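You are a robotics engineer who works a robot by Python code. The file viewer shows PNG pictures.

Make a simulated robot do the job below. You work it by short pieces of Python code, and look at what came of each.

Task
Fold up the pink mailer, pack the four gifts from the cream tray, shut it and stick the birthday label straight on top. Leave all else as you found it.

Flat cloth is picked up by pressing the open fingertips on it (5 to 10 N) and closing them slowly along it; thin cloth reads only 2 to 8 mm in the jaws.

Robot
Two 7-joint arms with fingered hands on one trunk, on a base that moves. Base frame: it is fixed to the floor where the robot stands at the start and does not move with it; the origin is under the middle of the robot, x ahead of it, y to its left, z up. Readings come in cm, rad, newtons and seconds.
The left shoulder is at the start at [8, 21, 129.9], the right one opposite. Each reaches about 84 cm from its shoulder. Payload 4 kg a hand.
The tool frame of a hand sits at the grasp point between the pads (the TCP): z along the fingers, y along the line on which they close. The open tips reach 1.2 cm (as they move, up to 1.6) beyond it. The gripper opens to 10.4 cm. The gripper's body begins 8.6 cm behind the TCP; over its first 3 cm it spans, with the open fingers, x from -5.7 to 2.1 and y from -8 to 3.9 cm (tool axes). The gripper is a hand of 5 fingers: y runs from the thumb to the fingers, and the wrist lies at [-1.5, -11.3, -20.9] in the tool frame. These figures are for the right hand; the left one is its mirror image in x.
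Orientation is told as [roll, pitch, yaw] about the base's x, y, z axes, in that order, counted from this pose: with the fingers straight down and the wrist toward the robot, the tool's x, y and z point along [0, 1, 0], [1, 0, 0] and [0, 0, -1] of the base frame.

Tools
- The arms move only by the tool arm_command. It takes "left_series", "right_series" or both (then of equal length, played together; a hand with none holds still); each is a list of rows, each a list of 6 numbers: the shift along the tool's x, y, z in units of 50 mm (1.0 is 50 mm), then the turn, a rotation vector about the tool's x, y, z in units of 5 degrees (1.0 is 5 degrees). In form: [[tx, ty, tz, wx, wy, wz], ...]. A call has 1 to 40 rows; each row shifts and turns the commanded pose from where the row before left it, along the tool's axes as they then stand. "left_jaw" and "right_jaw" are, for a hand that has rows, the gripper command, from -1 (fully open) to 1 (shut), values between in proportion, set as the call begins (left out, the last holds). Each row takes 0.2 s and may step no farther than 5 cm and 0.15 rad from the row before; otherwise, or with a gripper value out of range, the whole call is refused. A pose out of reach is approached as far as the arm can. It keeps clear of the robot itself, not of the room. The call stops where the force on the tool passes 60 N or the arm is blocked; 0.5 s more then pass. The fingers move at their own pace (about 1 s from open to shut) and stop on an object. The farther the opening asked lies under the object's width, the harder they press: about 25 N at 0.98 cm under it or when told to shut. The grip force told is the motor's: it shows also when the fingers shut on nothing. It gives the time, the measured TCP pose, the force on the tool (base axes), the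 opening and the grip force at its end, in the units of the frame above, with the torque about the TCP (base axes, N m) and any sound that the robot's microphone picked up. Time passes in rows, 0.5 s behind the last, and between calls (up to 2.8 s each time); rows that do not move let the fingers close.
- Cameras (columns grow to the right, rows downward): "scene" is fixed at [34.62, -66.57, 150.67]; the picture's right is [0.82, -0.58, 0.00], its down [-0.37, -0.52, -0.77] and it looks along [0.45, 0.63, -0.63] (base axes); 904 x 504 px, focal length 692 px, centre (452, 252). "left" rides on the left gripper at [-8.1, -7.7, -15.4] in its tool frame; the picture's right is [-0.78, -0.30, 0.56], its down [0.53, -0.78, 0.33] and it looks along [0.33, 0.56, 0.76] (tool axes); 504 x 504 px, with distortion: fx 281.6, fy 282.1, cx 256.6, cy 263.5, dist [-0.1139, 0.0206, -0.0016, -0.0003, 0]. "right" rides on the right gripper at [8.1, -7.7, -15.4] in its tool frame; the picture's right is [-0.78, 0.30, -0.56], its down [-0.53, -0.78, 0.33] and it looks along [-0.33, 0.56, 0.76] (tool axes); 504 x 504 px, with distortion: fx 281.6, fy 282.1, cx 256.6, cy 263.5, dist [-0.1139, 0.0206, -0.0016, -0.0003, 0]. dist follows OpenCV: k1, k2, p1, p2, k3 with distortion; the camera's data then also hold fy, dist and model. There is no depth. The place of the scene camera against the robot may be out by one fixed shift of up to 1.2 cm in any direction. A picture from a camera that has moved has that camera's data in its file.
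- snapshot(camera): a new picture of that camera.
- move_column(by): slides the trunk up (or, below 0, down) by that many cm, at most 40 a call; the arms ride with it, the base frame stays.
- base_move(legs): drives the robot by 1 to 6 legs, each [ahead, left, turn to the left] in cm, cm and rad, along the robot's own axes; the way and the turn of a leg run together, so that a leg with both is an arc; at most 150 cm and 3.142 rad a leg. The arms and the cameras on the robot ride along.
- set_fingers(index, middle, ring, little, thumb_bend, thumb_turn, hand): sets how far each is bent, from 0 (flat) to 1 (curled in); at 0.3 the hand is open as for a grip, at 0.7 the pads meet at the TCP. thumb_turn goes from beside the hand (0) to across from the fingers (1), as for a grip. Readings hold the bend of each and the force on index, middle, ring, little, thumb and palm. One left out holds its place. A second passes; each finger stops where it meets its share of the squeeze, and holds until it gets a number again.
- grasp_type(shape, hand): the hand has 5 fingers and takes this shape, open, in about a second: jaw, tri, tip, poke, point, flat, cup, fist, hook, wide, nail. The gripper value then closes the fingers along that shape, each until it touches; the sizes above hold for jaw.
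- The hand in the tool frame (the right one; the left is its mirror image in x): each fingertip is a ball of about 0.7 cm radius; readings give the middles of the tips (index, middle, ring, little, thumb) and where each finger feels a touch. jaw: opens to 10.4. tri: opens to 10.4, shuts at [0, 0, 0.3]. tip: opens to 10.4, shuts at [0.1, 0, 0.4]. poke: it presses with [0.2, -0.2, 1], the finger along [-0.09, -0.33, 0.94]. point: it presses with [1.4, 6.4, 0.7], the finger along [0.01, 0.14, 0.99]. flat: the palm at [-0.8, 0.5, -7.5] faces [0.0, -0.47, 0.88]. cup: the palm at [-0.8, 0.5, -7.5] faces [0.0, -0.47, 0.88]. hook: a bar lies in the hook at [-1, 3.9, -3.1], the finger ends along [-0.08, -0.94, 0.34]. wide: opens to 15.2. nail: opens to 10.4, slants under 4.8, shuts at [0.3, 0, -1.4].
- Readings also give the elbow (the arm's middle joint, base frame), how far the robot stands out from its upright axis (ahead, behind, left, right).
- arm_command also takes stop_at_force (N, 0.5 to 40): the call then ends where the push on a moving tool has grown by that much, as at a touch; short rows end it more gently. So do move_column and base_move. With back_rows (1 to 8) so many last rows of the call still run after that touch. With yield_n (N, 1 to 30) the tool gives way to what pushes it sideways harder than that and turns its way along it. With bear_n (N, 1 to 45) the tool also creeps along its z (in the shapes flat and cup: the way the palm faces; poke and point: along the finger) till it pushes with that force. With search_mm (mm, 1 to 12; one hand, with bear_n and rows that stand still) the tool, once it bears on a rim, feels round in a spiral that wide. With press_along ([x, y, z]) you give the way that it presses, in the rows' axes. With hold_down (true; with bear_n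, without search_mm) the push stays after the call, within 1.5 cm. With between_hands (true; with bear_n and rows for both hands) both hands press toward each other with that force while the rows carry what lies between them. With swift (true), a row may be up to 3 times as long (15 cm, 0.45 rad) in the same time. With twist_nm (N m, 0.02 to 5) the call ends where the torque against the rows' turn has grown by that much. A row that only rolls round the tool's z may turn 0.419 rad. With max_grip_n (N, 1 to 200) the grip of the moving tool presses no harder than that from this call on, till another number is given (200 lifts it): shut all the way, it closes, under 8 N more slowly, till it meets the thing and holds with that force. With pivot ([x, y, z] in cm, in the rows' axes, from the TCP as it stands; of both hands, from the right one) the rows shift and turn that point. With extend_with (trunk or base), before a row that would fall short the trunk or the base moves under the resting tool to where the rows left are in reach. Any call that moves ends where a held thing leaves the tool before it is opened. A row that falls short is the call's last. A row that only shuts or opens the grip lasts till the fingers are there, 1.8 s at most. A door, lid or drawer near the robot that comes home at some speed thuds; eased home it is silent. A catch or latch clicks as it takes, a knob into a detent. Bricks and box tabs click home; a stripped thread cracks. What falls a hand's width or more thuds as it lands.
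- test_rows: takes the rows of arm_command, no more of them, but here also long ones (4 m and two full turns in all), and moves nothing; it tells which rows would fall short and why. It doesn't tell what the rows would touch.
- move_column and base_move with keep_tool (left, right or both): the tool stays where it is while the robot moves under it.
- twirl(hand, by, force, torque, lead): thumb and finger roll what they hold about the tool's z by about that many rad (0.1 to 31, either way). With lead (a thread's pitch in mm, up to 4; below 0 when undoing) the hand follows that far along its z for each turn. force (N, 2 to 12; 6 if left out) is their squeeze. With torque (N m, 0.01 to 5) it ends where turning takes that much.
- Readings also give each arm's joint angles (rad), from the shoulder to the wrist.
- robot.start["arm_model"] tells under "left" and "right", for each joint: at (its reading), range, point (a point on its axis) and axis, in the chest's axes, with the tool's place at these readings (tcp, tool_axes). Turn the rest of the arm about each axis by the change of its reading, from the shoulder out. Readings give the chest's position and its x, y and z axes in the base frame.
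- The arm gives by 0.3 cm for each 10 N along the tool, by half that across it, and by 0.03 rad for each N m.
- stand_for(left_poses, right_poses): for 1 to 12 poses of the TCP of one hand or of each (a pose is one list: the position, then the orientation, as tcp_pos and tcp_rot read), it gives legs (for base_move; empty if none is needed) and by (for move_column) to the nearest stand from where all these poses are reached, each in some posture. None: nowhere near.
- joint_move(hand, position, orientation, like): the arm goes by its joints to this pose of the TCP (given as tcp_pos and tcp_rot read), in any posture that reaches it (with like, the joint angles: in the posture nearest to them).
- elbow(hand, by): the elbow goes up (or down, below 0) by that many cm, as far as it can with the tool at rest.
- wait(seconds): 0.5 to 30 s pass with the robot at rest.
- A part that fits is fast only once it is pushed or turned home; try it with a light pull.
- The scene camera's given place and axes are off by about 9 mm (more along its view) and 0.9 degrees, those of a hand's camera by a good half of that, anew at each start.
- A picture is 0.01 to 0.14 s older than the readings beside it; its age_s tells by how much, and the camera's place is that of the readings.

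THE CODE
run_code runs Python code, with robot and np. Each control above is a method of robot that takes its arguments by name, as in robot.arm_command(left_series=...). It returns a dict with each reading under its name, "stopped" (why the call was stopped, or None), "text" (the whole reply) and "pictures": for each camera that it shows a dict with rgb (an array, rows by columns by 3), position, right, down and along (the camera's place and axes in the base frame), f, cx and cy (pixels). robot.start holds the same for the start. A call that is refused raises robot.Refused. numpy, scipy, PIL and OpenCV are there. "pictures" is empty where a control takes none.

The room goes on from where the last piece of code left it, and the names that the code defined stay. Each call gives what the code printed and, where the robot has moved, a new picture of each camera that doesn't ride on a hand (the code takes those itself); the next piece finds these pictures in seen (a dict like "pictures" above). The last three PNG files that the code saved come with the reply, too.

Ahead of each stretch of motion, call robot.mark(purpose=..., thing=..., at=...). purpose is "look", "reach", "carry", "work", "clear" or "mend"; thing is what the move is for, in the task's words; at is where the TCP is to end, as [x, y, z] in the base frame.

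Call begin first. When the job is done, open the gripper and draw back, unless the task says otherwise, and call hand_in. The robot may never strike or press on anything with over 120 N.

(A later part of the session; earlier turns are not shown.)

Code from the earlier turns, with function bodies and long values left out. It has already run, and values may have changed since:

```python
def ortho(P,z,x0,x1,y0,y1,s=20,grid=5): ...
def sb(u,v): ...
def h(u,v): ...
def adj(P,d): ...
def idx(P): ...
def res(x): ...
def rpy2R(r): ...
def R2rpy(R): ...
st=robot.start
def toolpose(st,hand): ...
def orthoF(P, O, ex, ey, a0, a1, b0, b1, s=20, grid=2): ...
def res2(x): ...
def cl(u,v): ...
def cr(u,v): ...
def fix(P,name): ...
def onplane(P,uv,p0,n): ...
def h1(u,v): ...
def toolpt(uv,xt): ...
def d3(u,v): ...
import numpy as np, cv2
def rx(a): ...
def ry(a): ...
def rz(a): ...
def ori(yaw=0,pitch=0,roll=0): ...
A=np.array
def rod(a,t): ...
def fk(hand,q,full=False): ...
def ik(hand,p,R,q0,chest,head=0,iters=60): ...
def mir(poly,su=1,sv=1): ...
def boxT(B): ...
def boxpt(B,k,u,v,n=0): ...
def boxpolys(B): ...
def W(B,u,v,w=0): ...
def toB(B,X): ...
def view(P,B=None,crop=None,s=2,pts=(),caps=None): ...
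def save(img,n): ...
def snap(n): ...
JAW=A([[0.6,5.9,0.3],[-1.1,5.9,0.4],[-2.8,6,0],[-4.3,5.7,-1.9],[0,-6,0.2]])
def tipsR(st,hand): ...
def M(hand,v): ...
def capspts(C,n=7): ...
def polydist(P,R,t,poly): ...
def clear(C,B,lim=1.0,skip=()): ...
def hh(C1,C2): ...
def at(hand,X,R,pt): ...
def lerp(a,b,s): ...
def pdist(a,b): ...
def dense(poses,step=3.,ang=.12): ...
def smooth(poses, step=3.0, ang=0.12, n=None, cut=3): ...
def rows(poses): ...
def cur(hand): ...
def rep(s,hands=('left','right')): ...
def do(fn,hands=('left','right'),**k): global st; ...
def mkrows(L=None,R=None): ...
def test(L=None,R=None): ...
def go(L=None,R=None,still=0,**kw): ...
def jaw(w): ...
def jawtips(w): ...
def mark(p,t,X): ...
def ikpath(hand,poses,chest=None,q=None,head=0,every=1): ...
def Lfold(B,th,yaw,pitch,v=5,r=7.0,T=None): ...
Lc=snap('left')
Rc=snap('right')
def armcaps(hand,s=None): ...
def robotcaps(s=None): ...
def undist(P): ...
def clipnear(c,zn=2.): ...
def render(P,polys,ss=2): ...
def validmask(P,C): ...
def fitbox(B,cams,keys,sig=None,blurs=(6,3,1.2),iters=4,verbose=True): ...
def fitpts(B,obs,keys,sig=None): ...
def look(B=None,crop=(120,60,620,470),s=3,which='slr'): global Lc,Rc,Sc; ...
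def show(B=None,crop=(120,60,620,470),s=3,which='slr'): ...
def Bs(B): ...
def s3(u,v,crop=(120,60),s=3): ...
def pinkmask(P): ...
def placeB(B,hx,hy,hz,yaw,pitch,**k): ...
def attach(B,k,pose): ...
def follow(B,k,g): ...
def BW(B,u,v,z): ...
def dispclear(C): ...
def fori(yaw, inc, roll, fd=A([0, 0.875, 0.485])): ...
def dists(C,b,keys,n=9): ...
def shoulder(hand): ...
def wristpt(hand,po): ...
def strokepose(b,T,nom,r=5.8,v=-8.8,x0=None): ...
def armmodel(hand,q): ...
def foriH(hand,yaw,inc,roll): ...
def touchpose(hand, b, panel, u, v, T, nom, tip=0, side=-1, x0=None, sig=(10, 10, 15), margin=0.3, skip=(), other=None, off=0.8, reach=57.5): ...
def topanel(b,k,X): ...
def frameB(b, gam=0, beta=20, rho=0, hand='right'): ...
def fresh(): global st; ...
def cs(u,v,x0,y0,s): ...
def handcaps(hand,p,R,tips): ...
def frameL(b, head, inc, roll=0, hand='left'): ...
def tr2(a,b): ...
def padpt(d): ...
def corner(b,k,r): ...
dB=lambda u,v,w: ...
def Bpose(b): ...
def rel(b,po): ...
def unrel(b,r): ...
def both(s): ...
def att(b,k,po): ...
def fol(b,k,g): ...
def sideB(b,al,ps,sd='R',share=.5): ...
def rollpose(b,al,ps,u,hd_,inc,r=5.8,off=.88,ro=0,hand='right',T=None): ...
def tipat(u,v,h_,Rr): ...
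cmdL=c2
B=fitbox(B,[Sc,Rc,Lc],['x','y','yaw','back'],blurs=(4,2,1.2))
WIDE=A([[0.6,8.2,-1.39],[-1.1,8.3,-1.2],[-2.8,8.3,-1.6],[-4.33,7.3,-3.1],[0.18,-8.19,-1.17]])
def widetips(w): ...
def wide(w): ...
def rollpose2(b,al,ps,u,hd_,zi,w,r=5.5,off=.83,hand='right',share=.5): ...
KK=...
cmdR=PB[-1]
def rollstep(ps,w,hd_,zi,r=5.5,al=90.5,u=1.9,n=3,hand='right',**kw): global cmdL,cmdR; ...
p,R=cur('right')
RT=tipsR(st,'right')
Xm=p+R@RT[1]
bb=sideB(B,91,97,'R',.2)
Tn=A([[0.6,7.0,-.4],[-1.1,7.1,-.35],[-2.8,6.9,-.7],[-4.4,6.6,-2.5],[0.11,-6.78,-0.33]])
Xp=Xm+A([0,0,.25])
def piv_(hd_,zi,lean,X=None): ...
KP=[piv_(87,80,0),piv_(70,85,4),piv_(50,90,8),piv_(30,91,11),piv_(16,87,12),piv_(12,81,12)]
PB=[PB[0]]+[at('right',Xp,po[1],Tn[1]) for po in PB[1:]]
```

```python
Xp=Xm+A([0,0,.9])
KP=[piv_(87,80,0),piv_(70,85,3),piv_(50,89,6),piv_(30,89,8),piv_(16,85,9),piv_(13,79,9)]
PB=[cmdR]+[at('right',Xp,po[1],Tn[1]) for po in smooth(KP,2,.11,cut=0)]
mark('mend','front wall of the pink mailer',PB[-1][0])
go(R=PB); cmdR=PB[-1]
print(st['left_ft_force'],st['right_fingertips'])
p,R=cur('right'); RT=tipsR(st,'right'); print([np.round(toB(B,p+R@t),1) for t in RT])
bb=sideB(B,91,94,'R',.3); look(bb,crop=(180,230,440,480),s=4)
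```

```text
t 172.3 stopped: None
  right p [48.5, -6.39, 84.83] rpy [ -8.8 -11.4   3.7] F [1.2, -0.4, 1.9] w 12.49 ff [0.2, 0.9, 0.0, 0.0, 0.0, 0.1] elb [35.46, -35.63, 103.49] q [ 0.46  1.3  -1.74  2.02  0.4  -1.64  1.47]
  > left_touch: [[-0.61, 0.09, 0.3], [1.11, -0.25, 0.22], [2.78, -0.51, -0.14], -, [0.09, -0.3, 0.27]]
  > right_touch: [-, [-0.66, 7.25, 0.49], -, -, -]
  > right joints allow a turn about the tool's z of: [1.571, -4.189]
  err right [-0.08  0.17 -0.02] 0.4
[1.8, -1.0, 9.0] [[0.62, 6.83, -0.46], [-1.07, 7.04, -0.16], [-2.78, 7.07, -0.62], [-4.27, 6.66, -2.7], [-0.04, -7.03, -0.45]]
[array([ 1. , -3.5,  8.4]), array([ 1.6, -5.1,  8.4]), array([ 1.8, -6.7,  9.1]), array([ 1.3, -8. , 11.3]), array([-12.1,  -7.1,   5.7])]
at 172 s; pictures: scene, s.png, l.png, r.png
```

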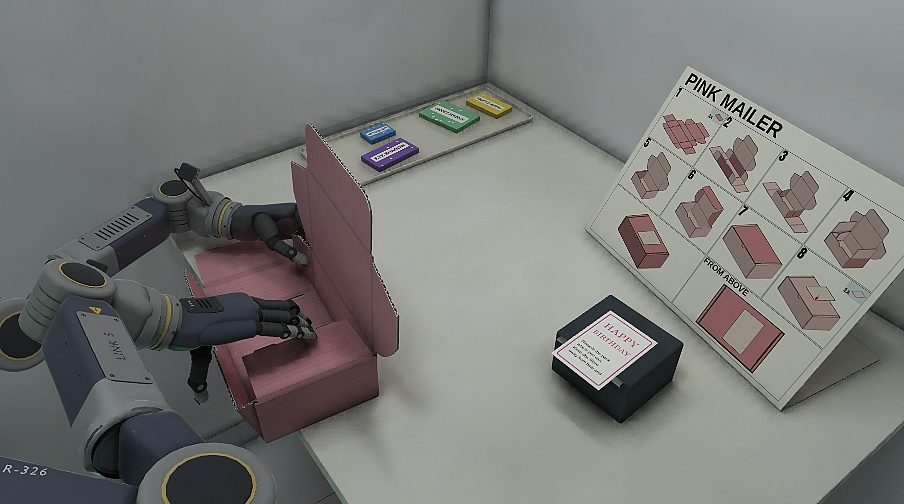

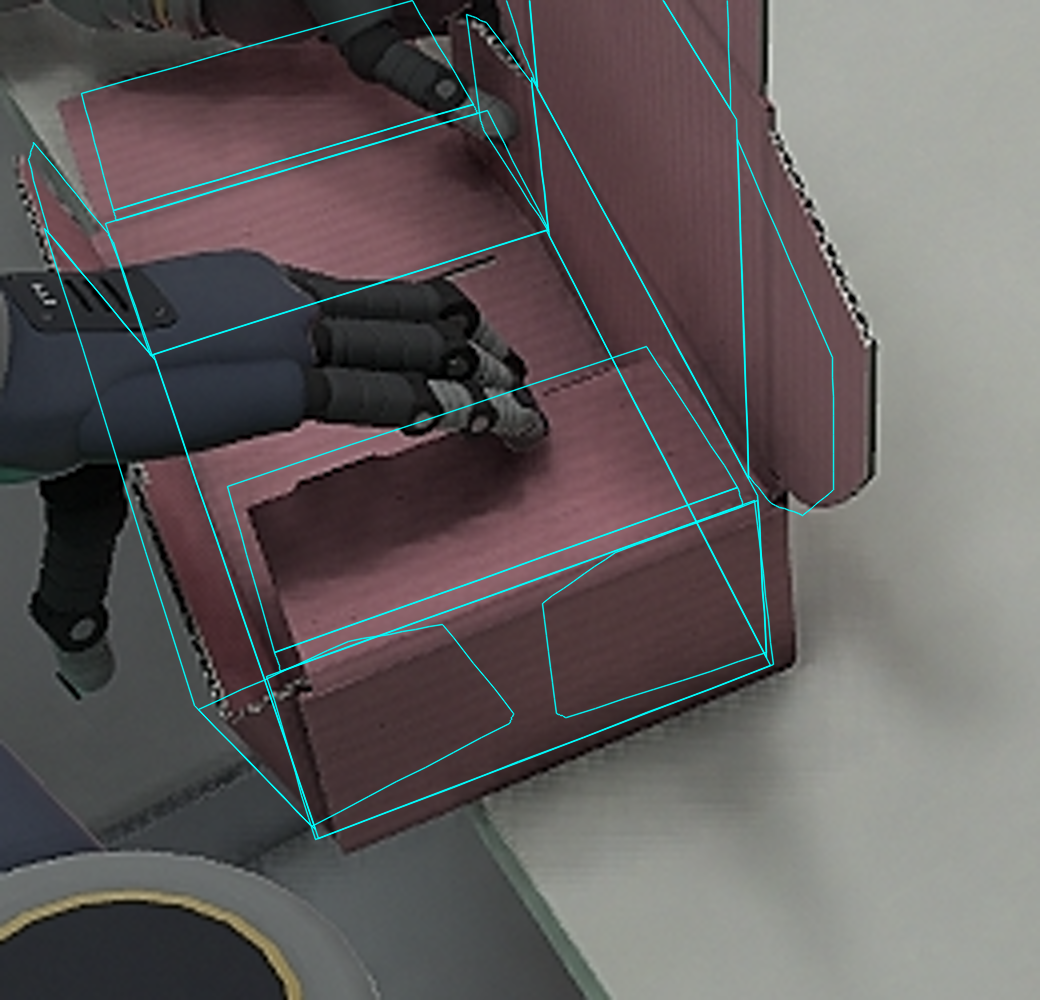

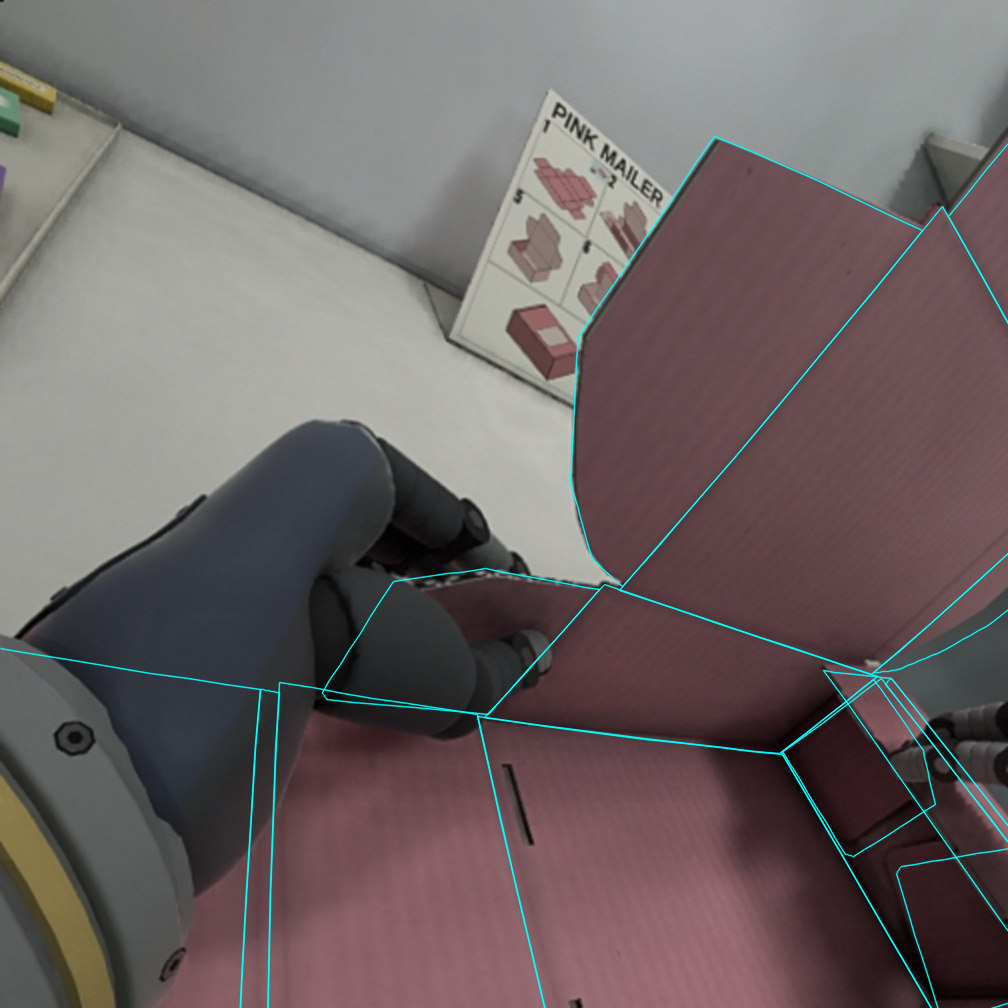

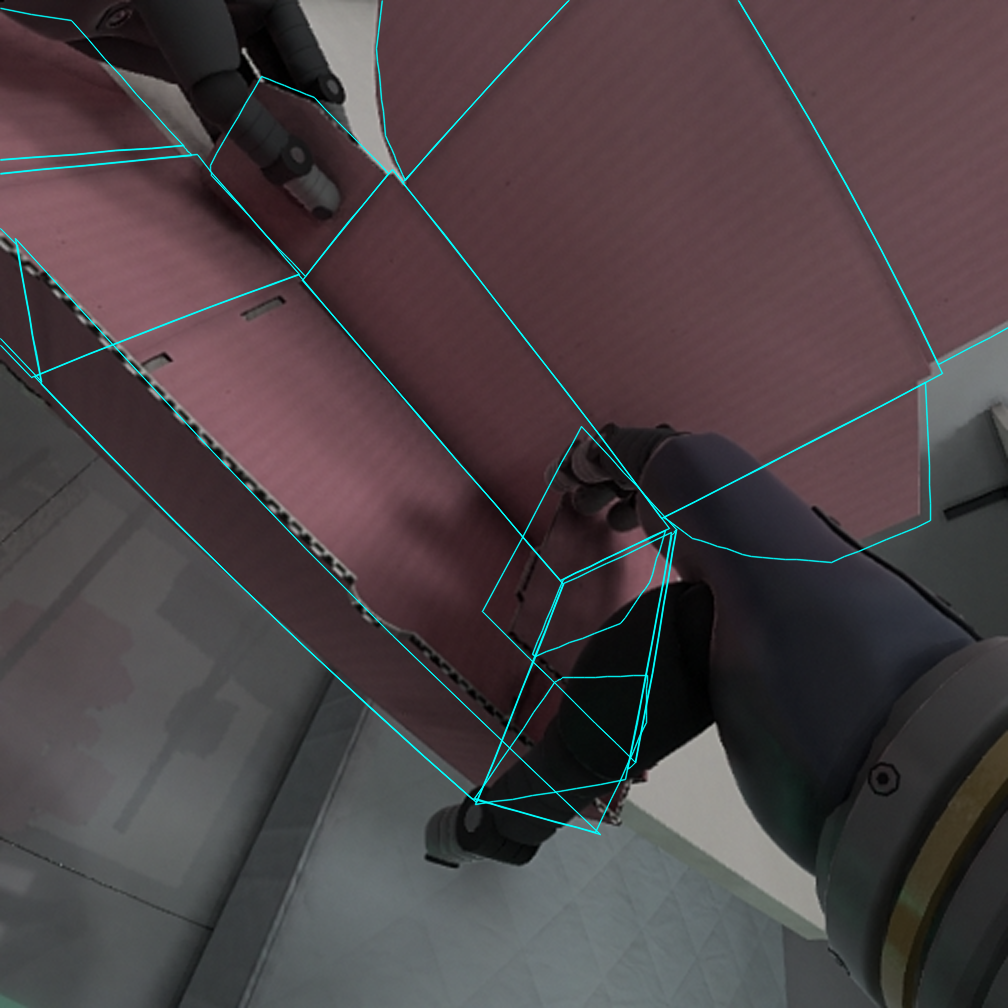

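```python
s4=lambda u,v: cs(u,v,180,230,4)
obs=[(Sc,('oR',-7.5,-11.5,-.125),s4(345,852)),(Sc,('oR',7.5,-11.5,-.125),s4(796,662)),(Sc,('iR',-6.8,-27.5,-.125),s4(249,510)),(Sc,('oR',-7.5,-19.3,-.125),s4(296,697)),(Sc,('front',-15.15,-11.15,0),s4(222,716)),(Sc,('iL',-6.8,27.5,.125),s4(59,102)),
     (Rc,('iR',-6.8,-27.5,-.125),h(510,636)),(Rc,('base',7.4,11.5,.125),h(300,276)),(Rc,('back',15.15,10.4,0),h(402,182)),(Sc,('dR',26.5,-17.25,0),s4(873,343))]
bb=fitpts(bb,obs,['x','y','yaw','oR','iR','front','back'])
for k in('x','y','yaw','front','back'): B[k]=bb[k]
print([np.round(topanel(bb,'iR',p+R@t),1) for t in RT[:3]],np.round(topanel(bb,'front',p+R@RT[4]),1))
show(bb,crop=(180,230,440,480),s=4,which='sr')
```

```text
fit {'x': 54.77, 'y': -2.1, 'yaw': -7.02, 'oR': 86.47, 'iR': 72.28, 'front': 73.62, 'back': 86.96} res [-0.9 -0.2 -0.8 -0.  -0.   0.9  1.3  1.6 -0.1 -0.2  0.6  1.  -0.3 -1.5 -1.5 -0.3  0.4  1.1  0.1  0.4]
[array([  0.7, -28.4,  -1.1]), array([  1.2, -26.8,  -0.9]), array([  1.4, -25.1,  -1.4])] [-14.4  -6.3  -3.3]
at 172 s; pictures: s.png, r.png
```

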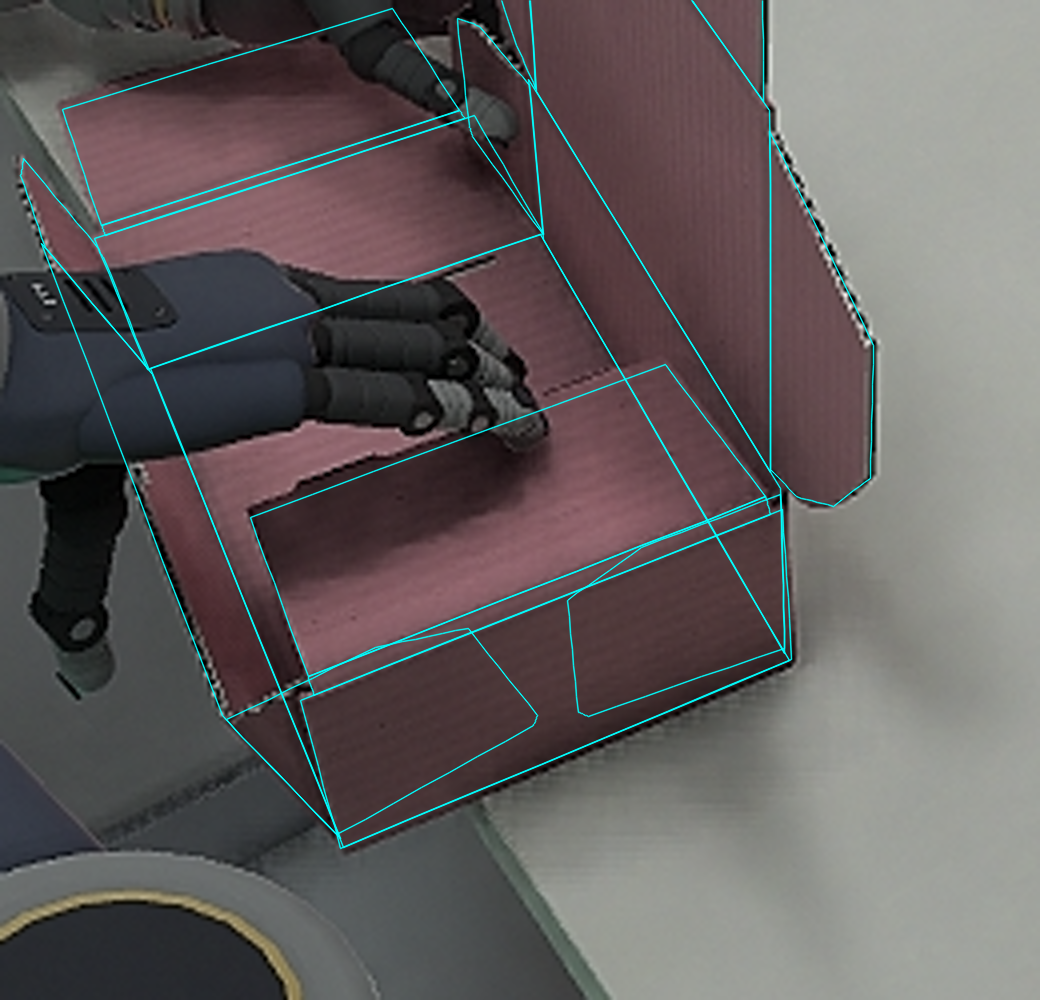

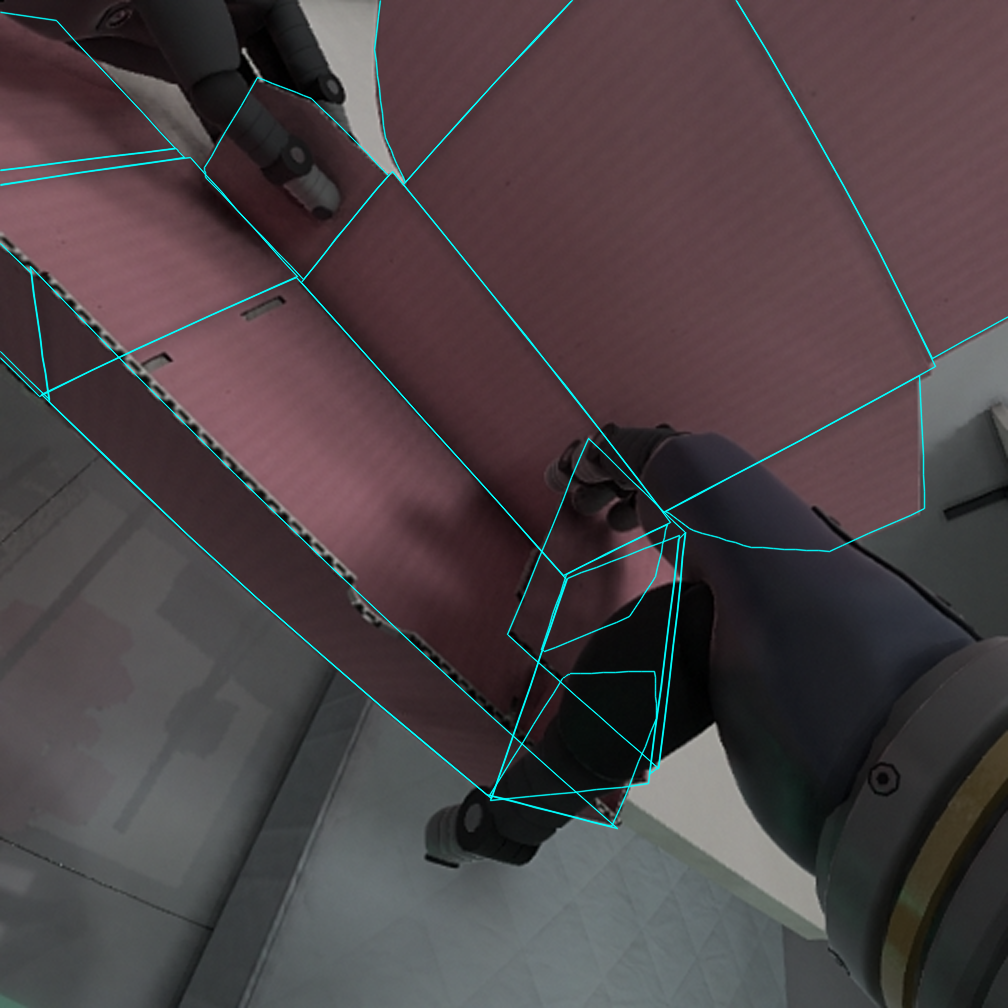

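```python
def Rhand(hd_,zi,lean): return frameL(B,hd_,zi)@ry(-lean)
ring0=toB(B,p+R@RT[2]); print(ring0)
A1=at('right',W(B,ring0[0],ring0[1]+.35,8.15),Rhand(9,79,2),Tn[2])
T9=jawtips(8.8); print(T9)
A2=at('right',W(B,ring0[0],ring0[1]+.35,8.0),Rhand(7,77,2),T9[2])
for po,T_ in((A1,Tn),(A2,T9)): print([np.round(toB(B,po[0]+po[1]@t),1) for t in T_],clear(handcaps('right',*po,T_),dict(bb,front=88),.5))
go(R=dense([cmdR,A1],.4,.05)); cmdR=A1
go(R=[A1,lerp(A1,A2,.6),A2],right_jaw=wide(8.8),still=1); cmdR=A2
p,R=cur('right'); RT=tipsR(st,'right'); print([np.round(toB(B,p+R@t),1) for t in RT],st['left_ft_force'])
look(dict(bb,front=88,oR=89,iR=72),crop=(180,230,440,480),s=4)
```

```text
[ 1.41 -6.39  9.1 ]
[[ 0.6   5.1   0.5 ]
 [-1.1   5.1   0.58]
 [-2.78  5.2   0.18]
 [-4.28  4.98 -1.61]
 [ 0.   -5.2   0.4 ]]
[array([ 1.1, -2.7,  7.8]), array([ 1.4, -4.3,  7.8]), array([ 1.4, -6. ,  8.2]), array([ 1. , -7.7,  9.9]), array([-12.2,  -5.3,   5.1])] [('iR', 'mid3', -0.44)]
[array([ 1. , -2.7,  7.6]), array([ 1.2, -4.4,  7.5]), array([ 1.4, -6. ,  8. ]), array([ 1. , -7.5,  9.7]), array([-8.9, -4.5,  5.4])] [('front', 'thumb3', 0.47), ('iR', 'mid3', -0.71)]
t 173.4 stopped: None
  right p [48.69, -5.44, 84.34] rpy [ -1.9 -11.5   1.6] F [-0.5, -0.2, 1.9] w 12.53 ff [0.0, 2.3, 0.0, 0.1, 0.1, 0.1] elb [34.29, -36.5, 101.73] q [ 0.51  1.25 -1.74  2.03  0.36 -1.55  1.51]
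  > left_touch: [[-0.61, 0.05, 0.27], [1.1, -0.22, 0.25], [2.77, -0.49, -0.01], -, [0.07, -0.27, 0.3]]
  > right_touch: [-, [-1.64, 7.41, 0.53], -, -, -]
  > right joints allow a turn about the tool's z of: [1.571, -1.047]
  err right [-0.02  0.28  0.14] 0.6
t 174.5 stopped: None
  right p [50.27, -5.3, 85.07] rpy [ -1.7 -13.1  -0.3] F [-0.7, -0.3, 0.5] w 10.08 ff [0.0, 0.7, 0.0, 0.0, 0.9, 0.1] elb [34.68, -36.15, 102.64] q [ 0.48  1.26 -1.72  1.98  0.35 -1.56  1.52]
  > left_touch: [[-0.67, 0.05, 0.29], [1.15, -0.18, 0.22], [2.69, -0.48, -0.12], -, [0.07, -0.22, 0.28]]
  > right_touch: [-, [-1.65, 5.61, 1.2], -, -, [-0.01, -4.48, -1.71]]
  > right joints allow a turn about the tool's z of: [1.571, -1.047]
  err right [-0.07  0.17  0.01] 0.4
[array([ 0.8, -2.6,  7.5]), array([ 1.4, -4.2,  7.8]), array([ 1.1, -5.8,  8.2]), array([ 1. , -7.5,  9.8]), array([-9.4, -4.3,  5.5])] [0.9, -0.4, 9.3]
at 175 s; pictures: scene, s.png, l.png, r.png
```

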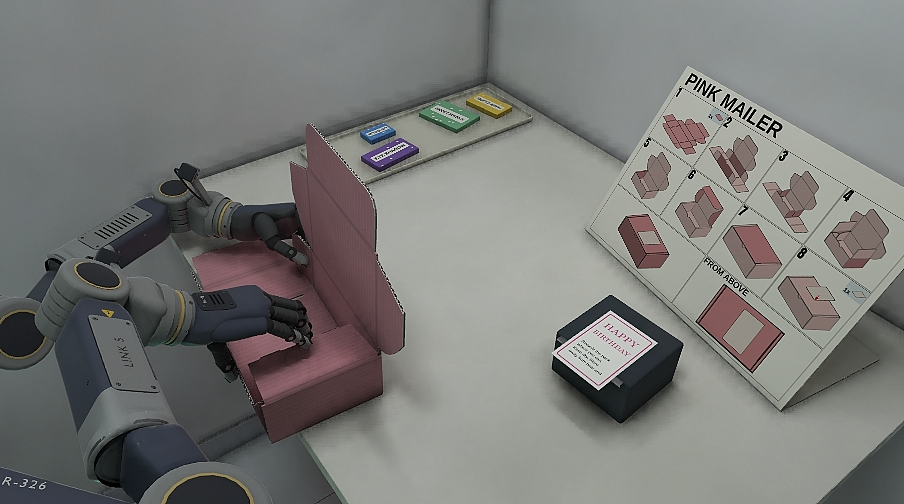

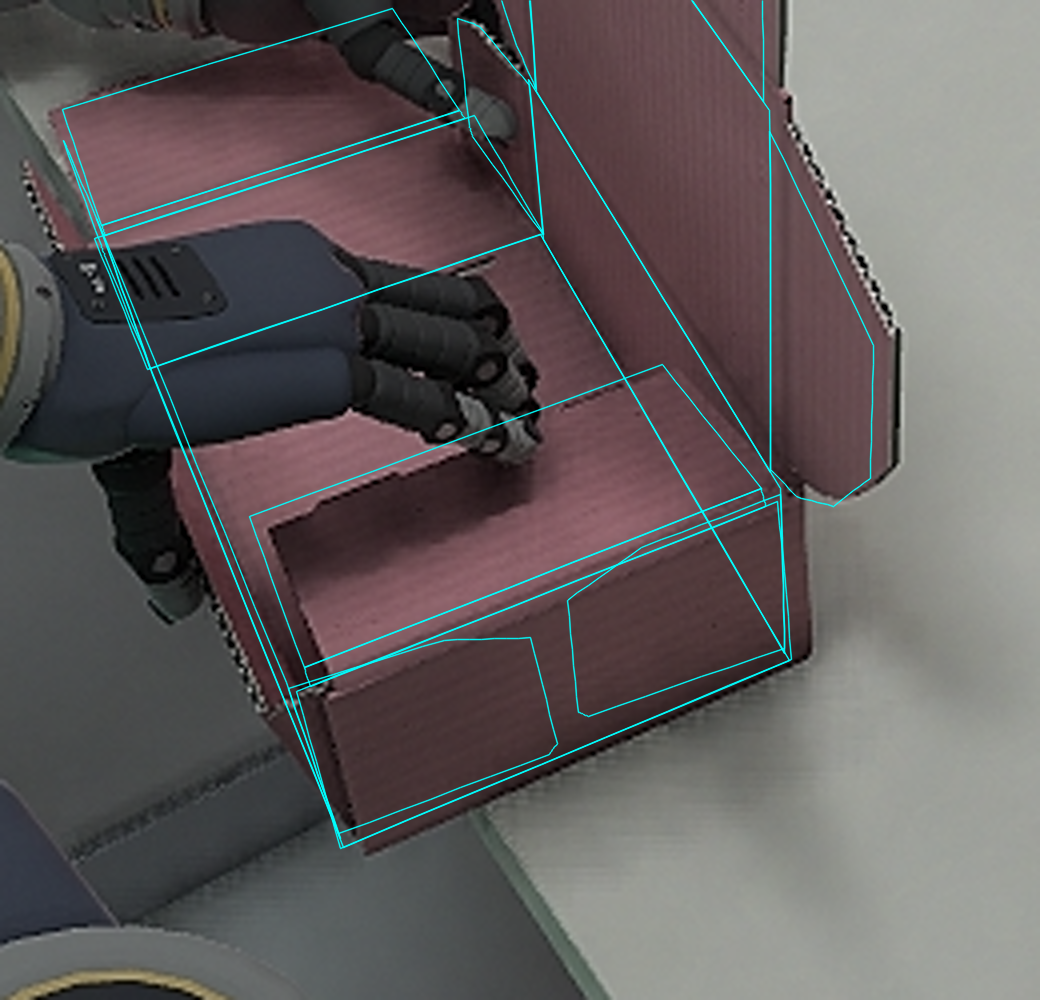

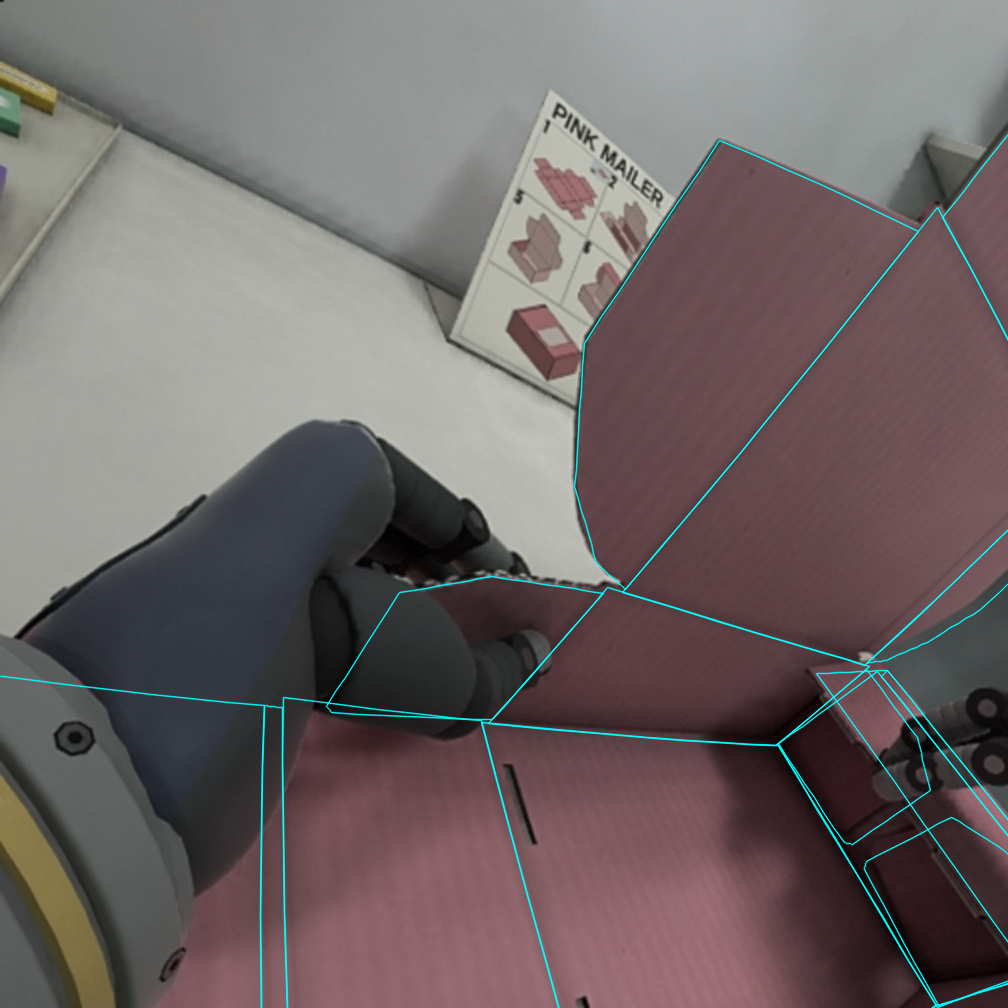

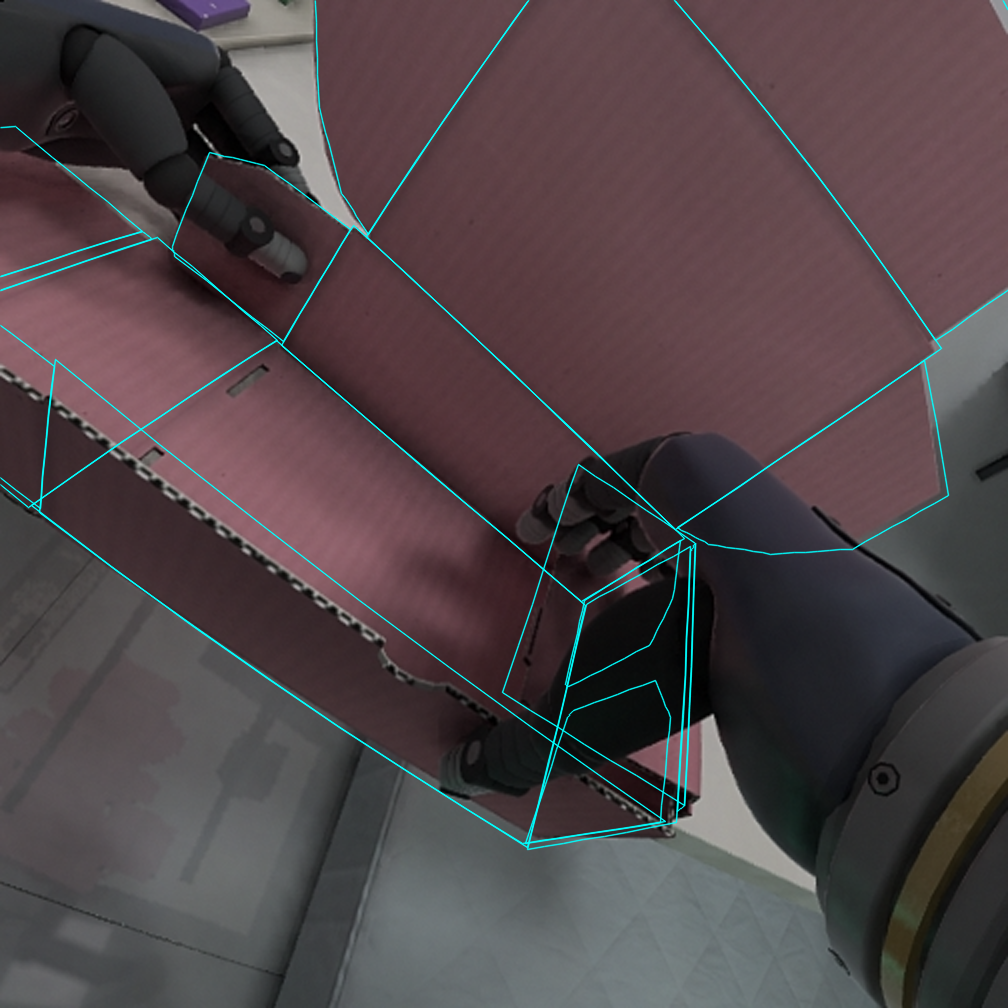

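```python
obs=[(Sc,('oR',-7.5,-11.5,-.125),s4(366,854)),(Sc,('oR',7.5,-11.5,-.125),s4(811,655)),(Sc,('iR',-6.8,-27.5,-.125),s4(268,531)),(Sc,('oR',-7.5,-19.3,-.125),s4(324,699)),(Sc,('front',-15.15,-11.15,0),s4(262,710)),(Sc,('iL',-6.8,27.5,.125),s4(49,110)),
     (Rc,('iR',-6.8,-27.5,-.125),h(519,702)),(Rc,('base',7.4,11.5,.125),h(275,341)),(Rc,('back',15.15,10.4,0),h(367,236)),(Sc,('dR',26.5,-17.25,0),s4(897,329))]
bb=fitpts(bb,obs,['x','y','yaw','oR','iR','front','back'])
for k in('x','y','yaw','front','back'): B[k]=bb[k]
print([np.round(topanel(bb,'iR',p+R@t),1) for t in RT[:4]],np.round(topanel(bb,'front',p+R@RT[4]),1),RT[4],[np.round(toB(B,p+R@t),1) for t in RT])
save(view(Lc,None,(380,300,504,504),5),'l.png')
```

```text
fit {'x': 54.96, 'y': -2.33, 'yaw': -5.42, 'oR': 86.55, 'iR': 77.42, 'front': 77.55, 'back': 86.67} res [-0.7 -0.  -0.7  0.1  0.1  1.   0.1  1.6 -0.1 -0.2  0.2  1.6 -0.3 -1.6  0.2 -0.8 -0.9  0.2  0.6  1.2]
[array([  0.5, -29.1,  -1.2]), array([  1. , -27.5,  -1.1]), array([  0.7, -25.9,  -1.2]), array([  0.6, -23.9,  -2.4])] [-13.3  -3.9  -1.1] [ 0.03 -5.58  0.17] [array([ 0.5, -2.4,  7.5]), array([ 1. , -4. ,  7.8]), array([ 0.7, -5.7,  8.2]), array([ 0.6, -7.3,  9.8]), array([-9.8, -3.9,  5.5])]
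at 175 s; pictures: l.png
```

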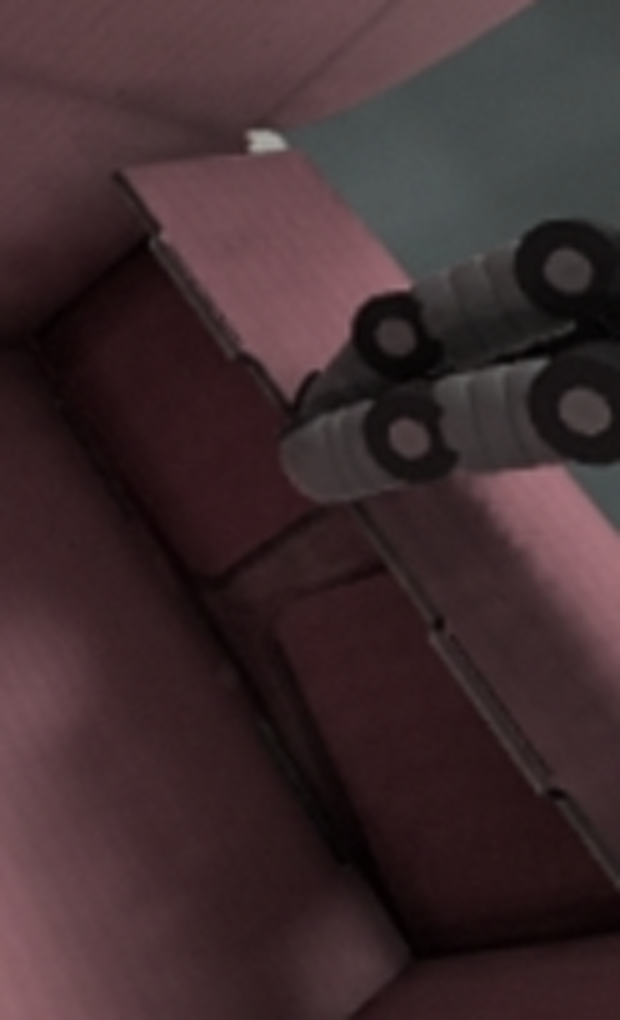

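```python
def ringpose(al,ps,u,r,hd_,zi,lean,T_,tip=2,share=.42):
    b=sideB(B,al,ps,'R',share); return b,at('right',boxpt(b,'iR',u,-19.9-r,-.82),Rhand(hd_,zi,lean),T_[tip])
T7=jawtips(7.2)
b1,A3=ringpose(88,113,.6,5.9,6,81,2,T7); b2,A4=ringpose(89,124,.7,5.8,6,86,2,T7)
for b_,po in((b1,A3),(b2,A4)): print([np.round(toB(B,po[0]+po[1]@t),1) for t in T7],clear(handcaps('right',*po,T7),dict(b_,front=88),.5))
go(R=[cmdR,lerp(cmdR,A3,.6),A3,lerp(A3,A4,.5),A4],right_jaw=wide(6.8),still=1); cmdR=A4
p,R=cur('right'); RT=tipsR(st,'right'); print([np.round(toB(B,p+R@t),1) for t in RT],st['left_ft_force'])
look(dict(b2,front=87),crop=(180,230,440,480),s=4)
```

```text
[array([ 0.2, -2.2,  6.4]), array([ 0.4, -3.9,  6.4]), array([ 0.6, -5.5,  6.9]), array([ 0.3, -7. ,  8.6]), array([-8.3, -3.7,  5.2])] [('front', 'thumb3', -0.16), ('iR', 'ring3', 0.02)]
[array([ 0.3, -2.5,  5.3]), array([ 0.5, -4.2,  5.2]), array([ 0.7, -5.9,  5.7]), array([ 0.6, -7.3,  7.4]), array([-8.3, -4. ,  4.8])] [('front', 'thumb3', -0.13), ('iR', 'ring3', 0.02)]
t 177.2 stopped: None
  right p [50.63, -5.37, 83.93] rpy [-1.9 -4.5  0.5] F [-0.4, -0.2, 2.0] w 4.39 ff [0.0, 0.0, 1.3, 0.0, 0.6, 0.1] elb [34.77, -36.34, 102.58] q [ 0.48  1.28 -1.65  1.89  0.55 -1.5   1.41]
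  > left_touch: [[-0.7, 0.12, 0.38], [1.11, -0.17, 0.14], [2.65, -0.54, -0.09], -, [0.14, -0.28, 0.25]]
  > right_touch: [-, -, [-3.21, 2.09, 0.81], -, [0.0, -2.6, 0.21]]
  > right joints allow a turn about the tool's z of: [1.745, -4.014]
  err right [-0.04  0.12  0.18] 0.5
[array([-1.5, -2.7,  5.6]), array([-1.2, -4.3,  5.7]), array([-1.6, -6. ,  6.1]), array([-1.3, -7.4,  7.3]), array([-7.3, -3.8,  5.3])] [0.8, 1.4, 8.8]
at 177 s; pictures: scene, s.png, l.png, r.png
```

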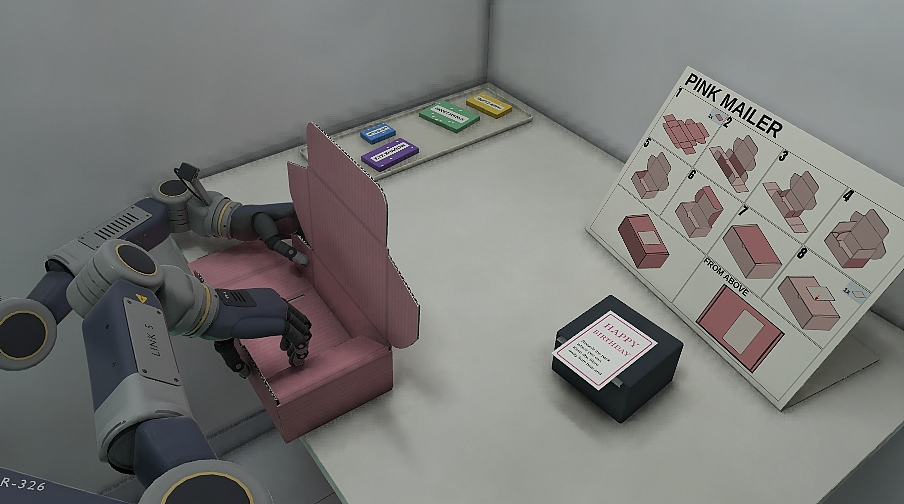

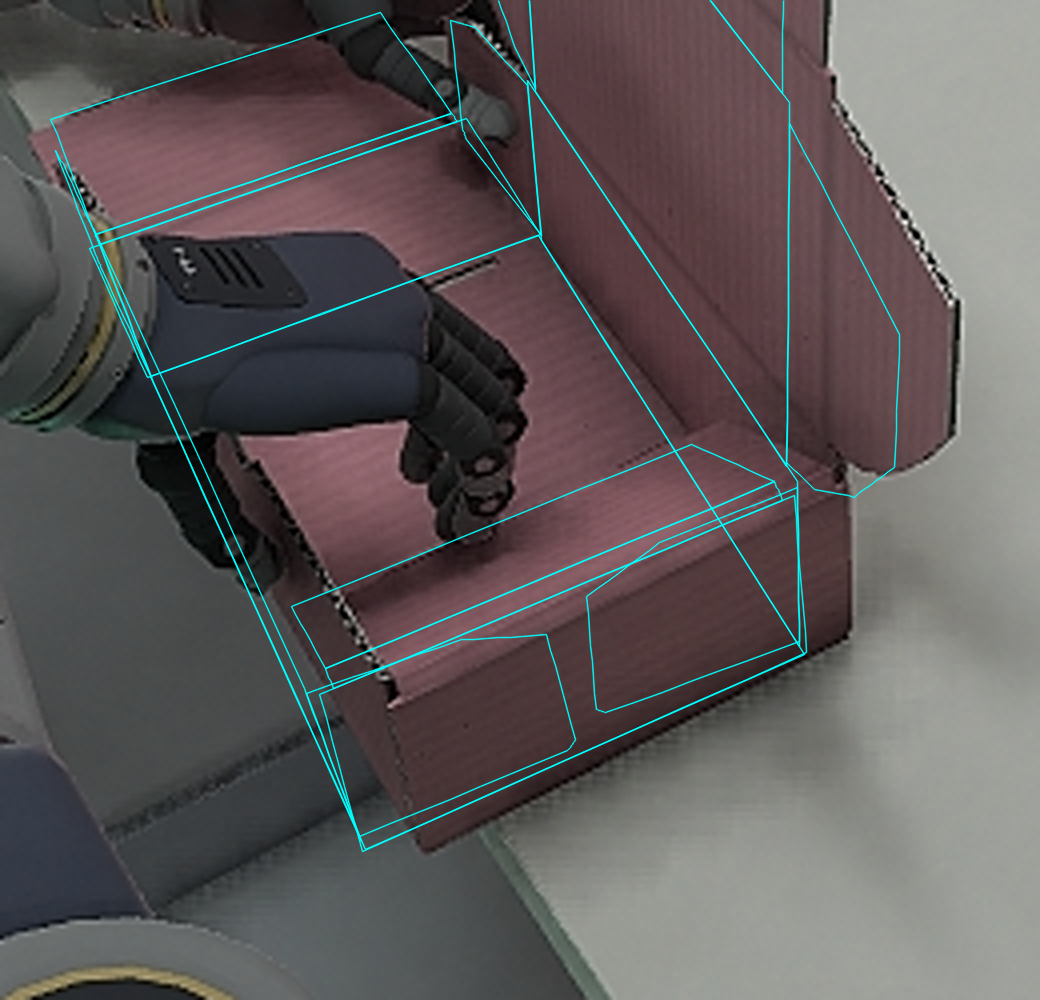

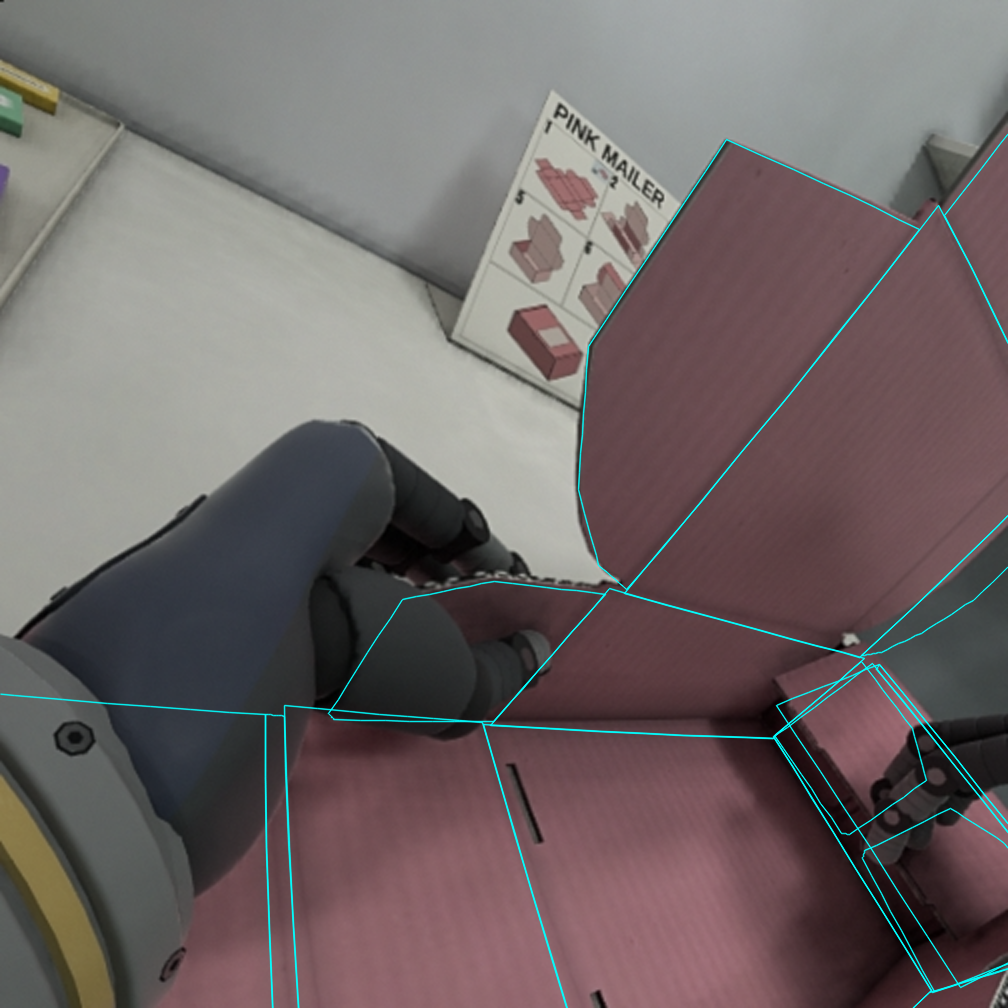

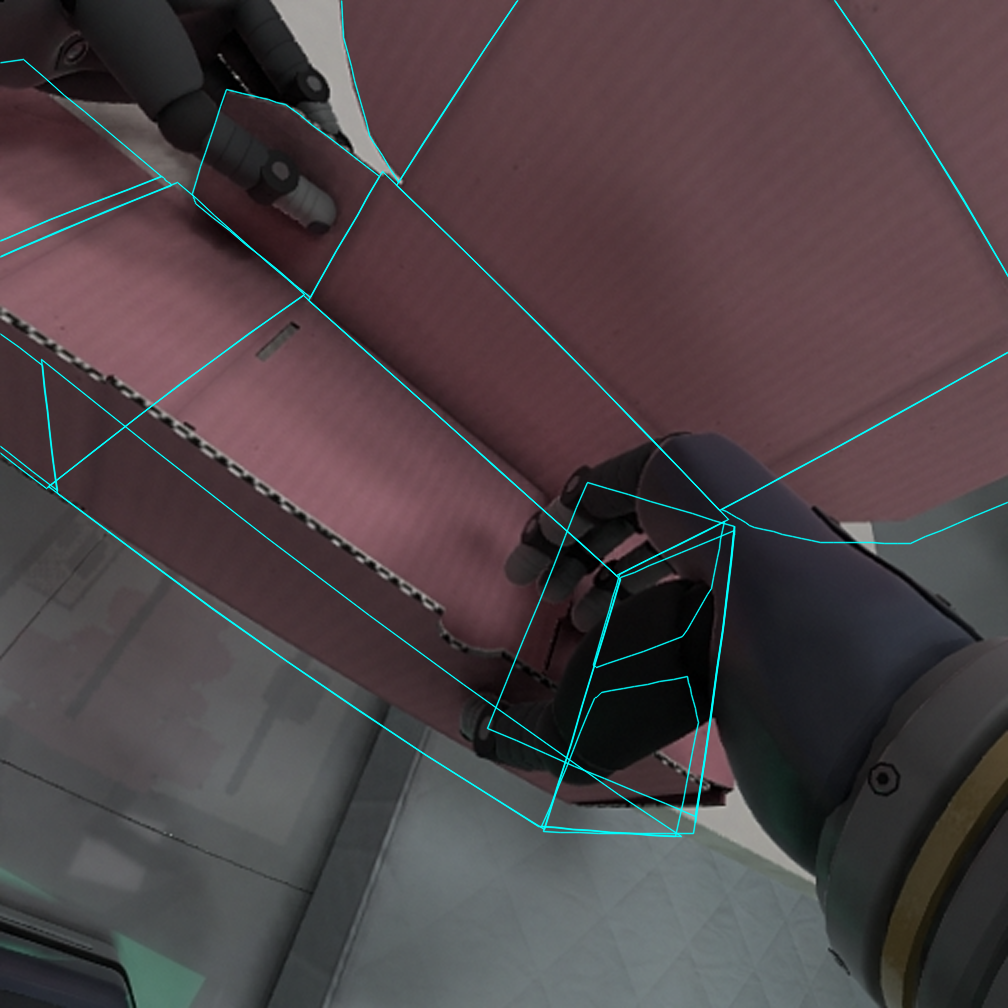

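```python
obs=[(Sc,('oR',-7.5,-11.5,-.125),s4(428,853)),(Sc,('oR',7.5,-11.5,-.125),s4(851,635)),(Sc,('iR',6.8,-27.5,-.125),s4(722,422)),(Sc,('oR',-7.5,-19.3,-.125),s4(386,708)),(Sc,('front',-15.15,-11.15,0),s4(388,688)),(Sc,('iL',-6.8,27.5,.125),s4(27,131)),
     (Lc,('iR',6.8,-27.5,-.125),h(776,680)),(Rc,('base',7.4,11.5,.125),h(302,297)),(Rc,('back',15.15,10.4,0),h(400,181)),(Sc,('dR',26.5,-17.25,0),s4(956,302)),(Sc,('oR',7.5,-19.3,-.125),s4(850,484))]
bb=fitpts(dict(b2,front=88),obs,['x','y','yaw','oR','iR','front','back'])
for k in('x','y','yaw','front','back'): B[k]=bb[k]
print([np.round(topanel(bb,'iR',p+R@t),1) for t in RT[:4]],np.round(topanel(bb,'front',p+R@RT[4]),1),RT,[np.round(toB(B,p+R@t),1) for t in RT])
show(bb,crop=(180,230,440,480),s=4,which='sl')
```

```text
fit {'x': 55.7, 'y': -2.89, 'yaw': -1.61, 'oR': 85.93, 'iR': 70.38, 'front': 90.94, 'back': 86.66} res [-1.   0.5 -0.2  0.1 -0.2 -0.5  1.4  0.1 -0.8 -1.7  0.8  2.  -0.7  0.2  1.  -1.7 -1.6  1.5  1.   0.9 -0.7  0.6]
[array([ -2.5, -29.5,  -2.3]), array([ -2.3, -28.1,  -1.6]), array([ -2.7, -26.4,  -1.1]), array([ -2.5, -24.6,  -1.6])] [-12.6  -2.8  -1. ] [[ 0.49  2.52  0.37]
 [-1.1   2.68  0.28]
 [-2.81  2.17 -0.04]
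 [-4.24  2.43 -1.22]
 [-0.01 -3.3   0.26]] [array([-2.5, -2.1,  5.6]), array([-2.3, -3.6,  5.7]), array([-2.7, -5.3,  6.1]), array([-2.5, -6.7,  7.3]), array([-8.3, -2.8,  5.3])]
at 177 s; pictures: s.png, l.png
```

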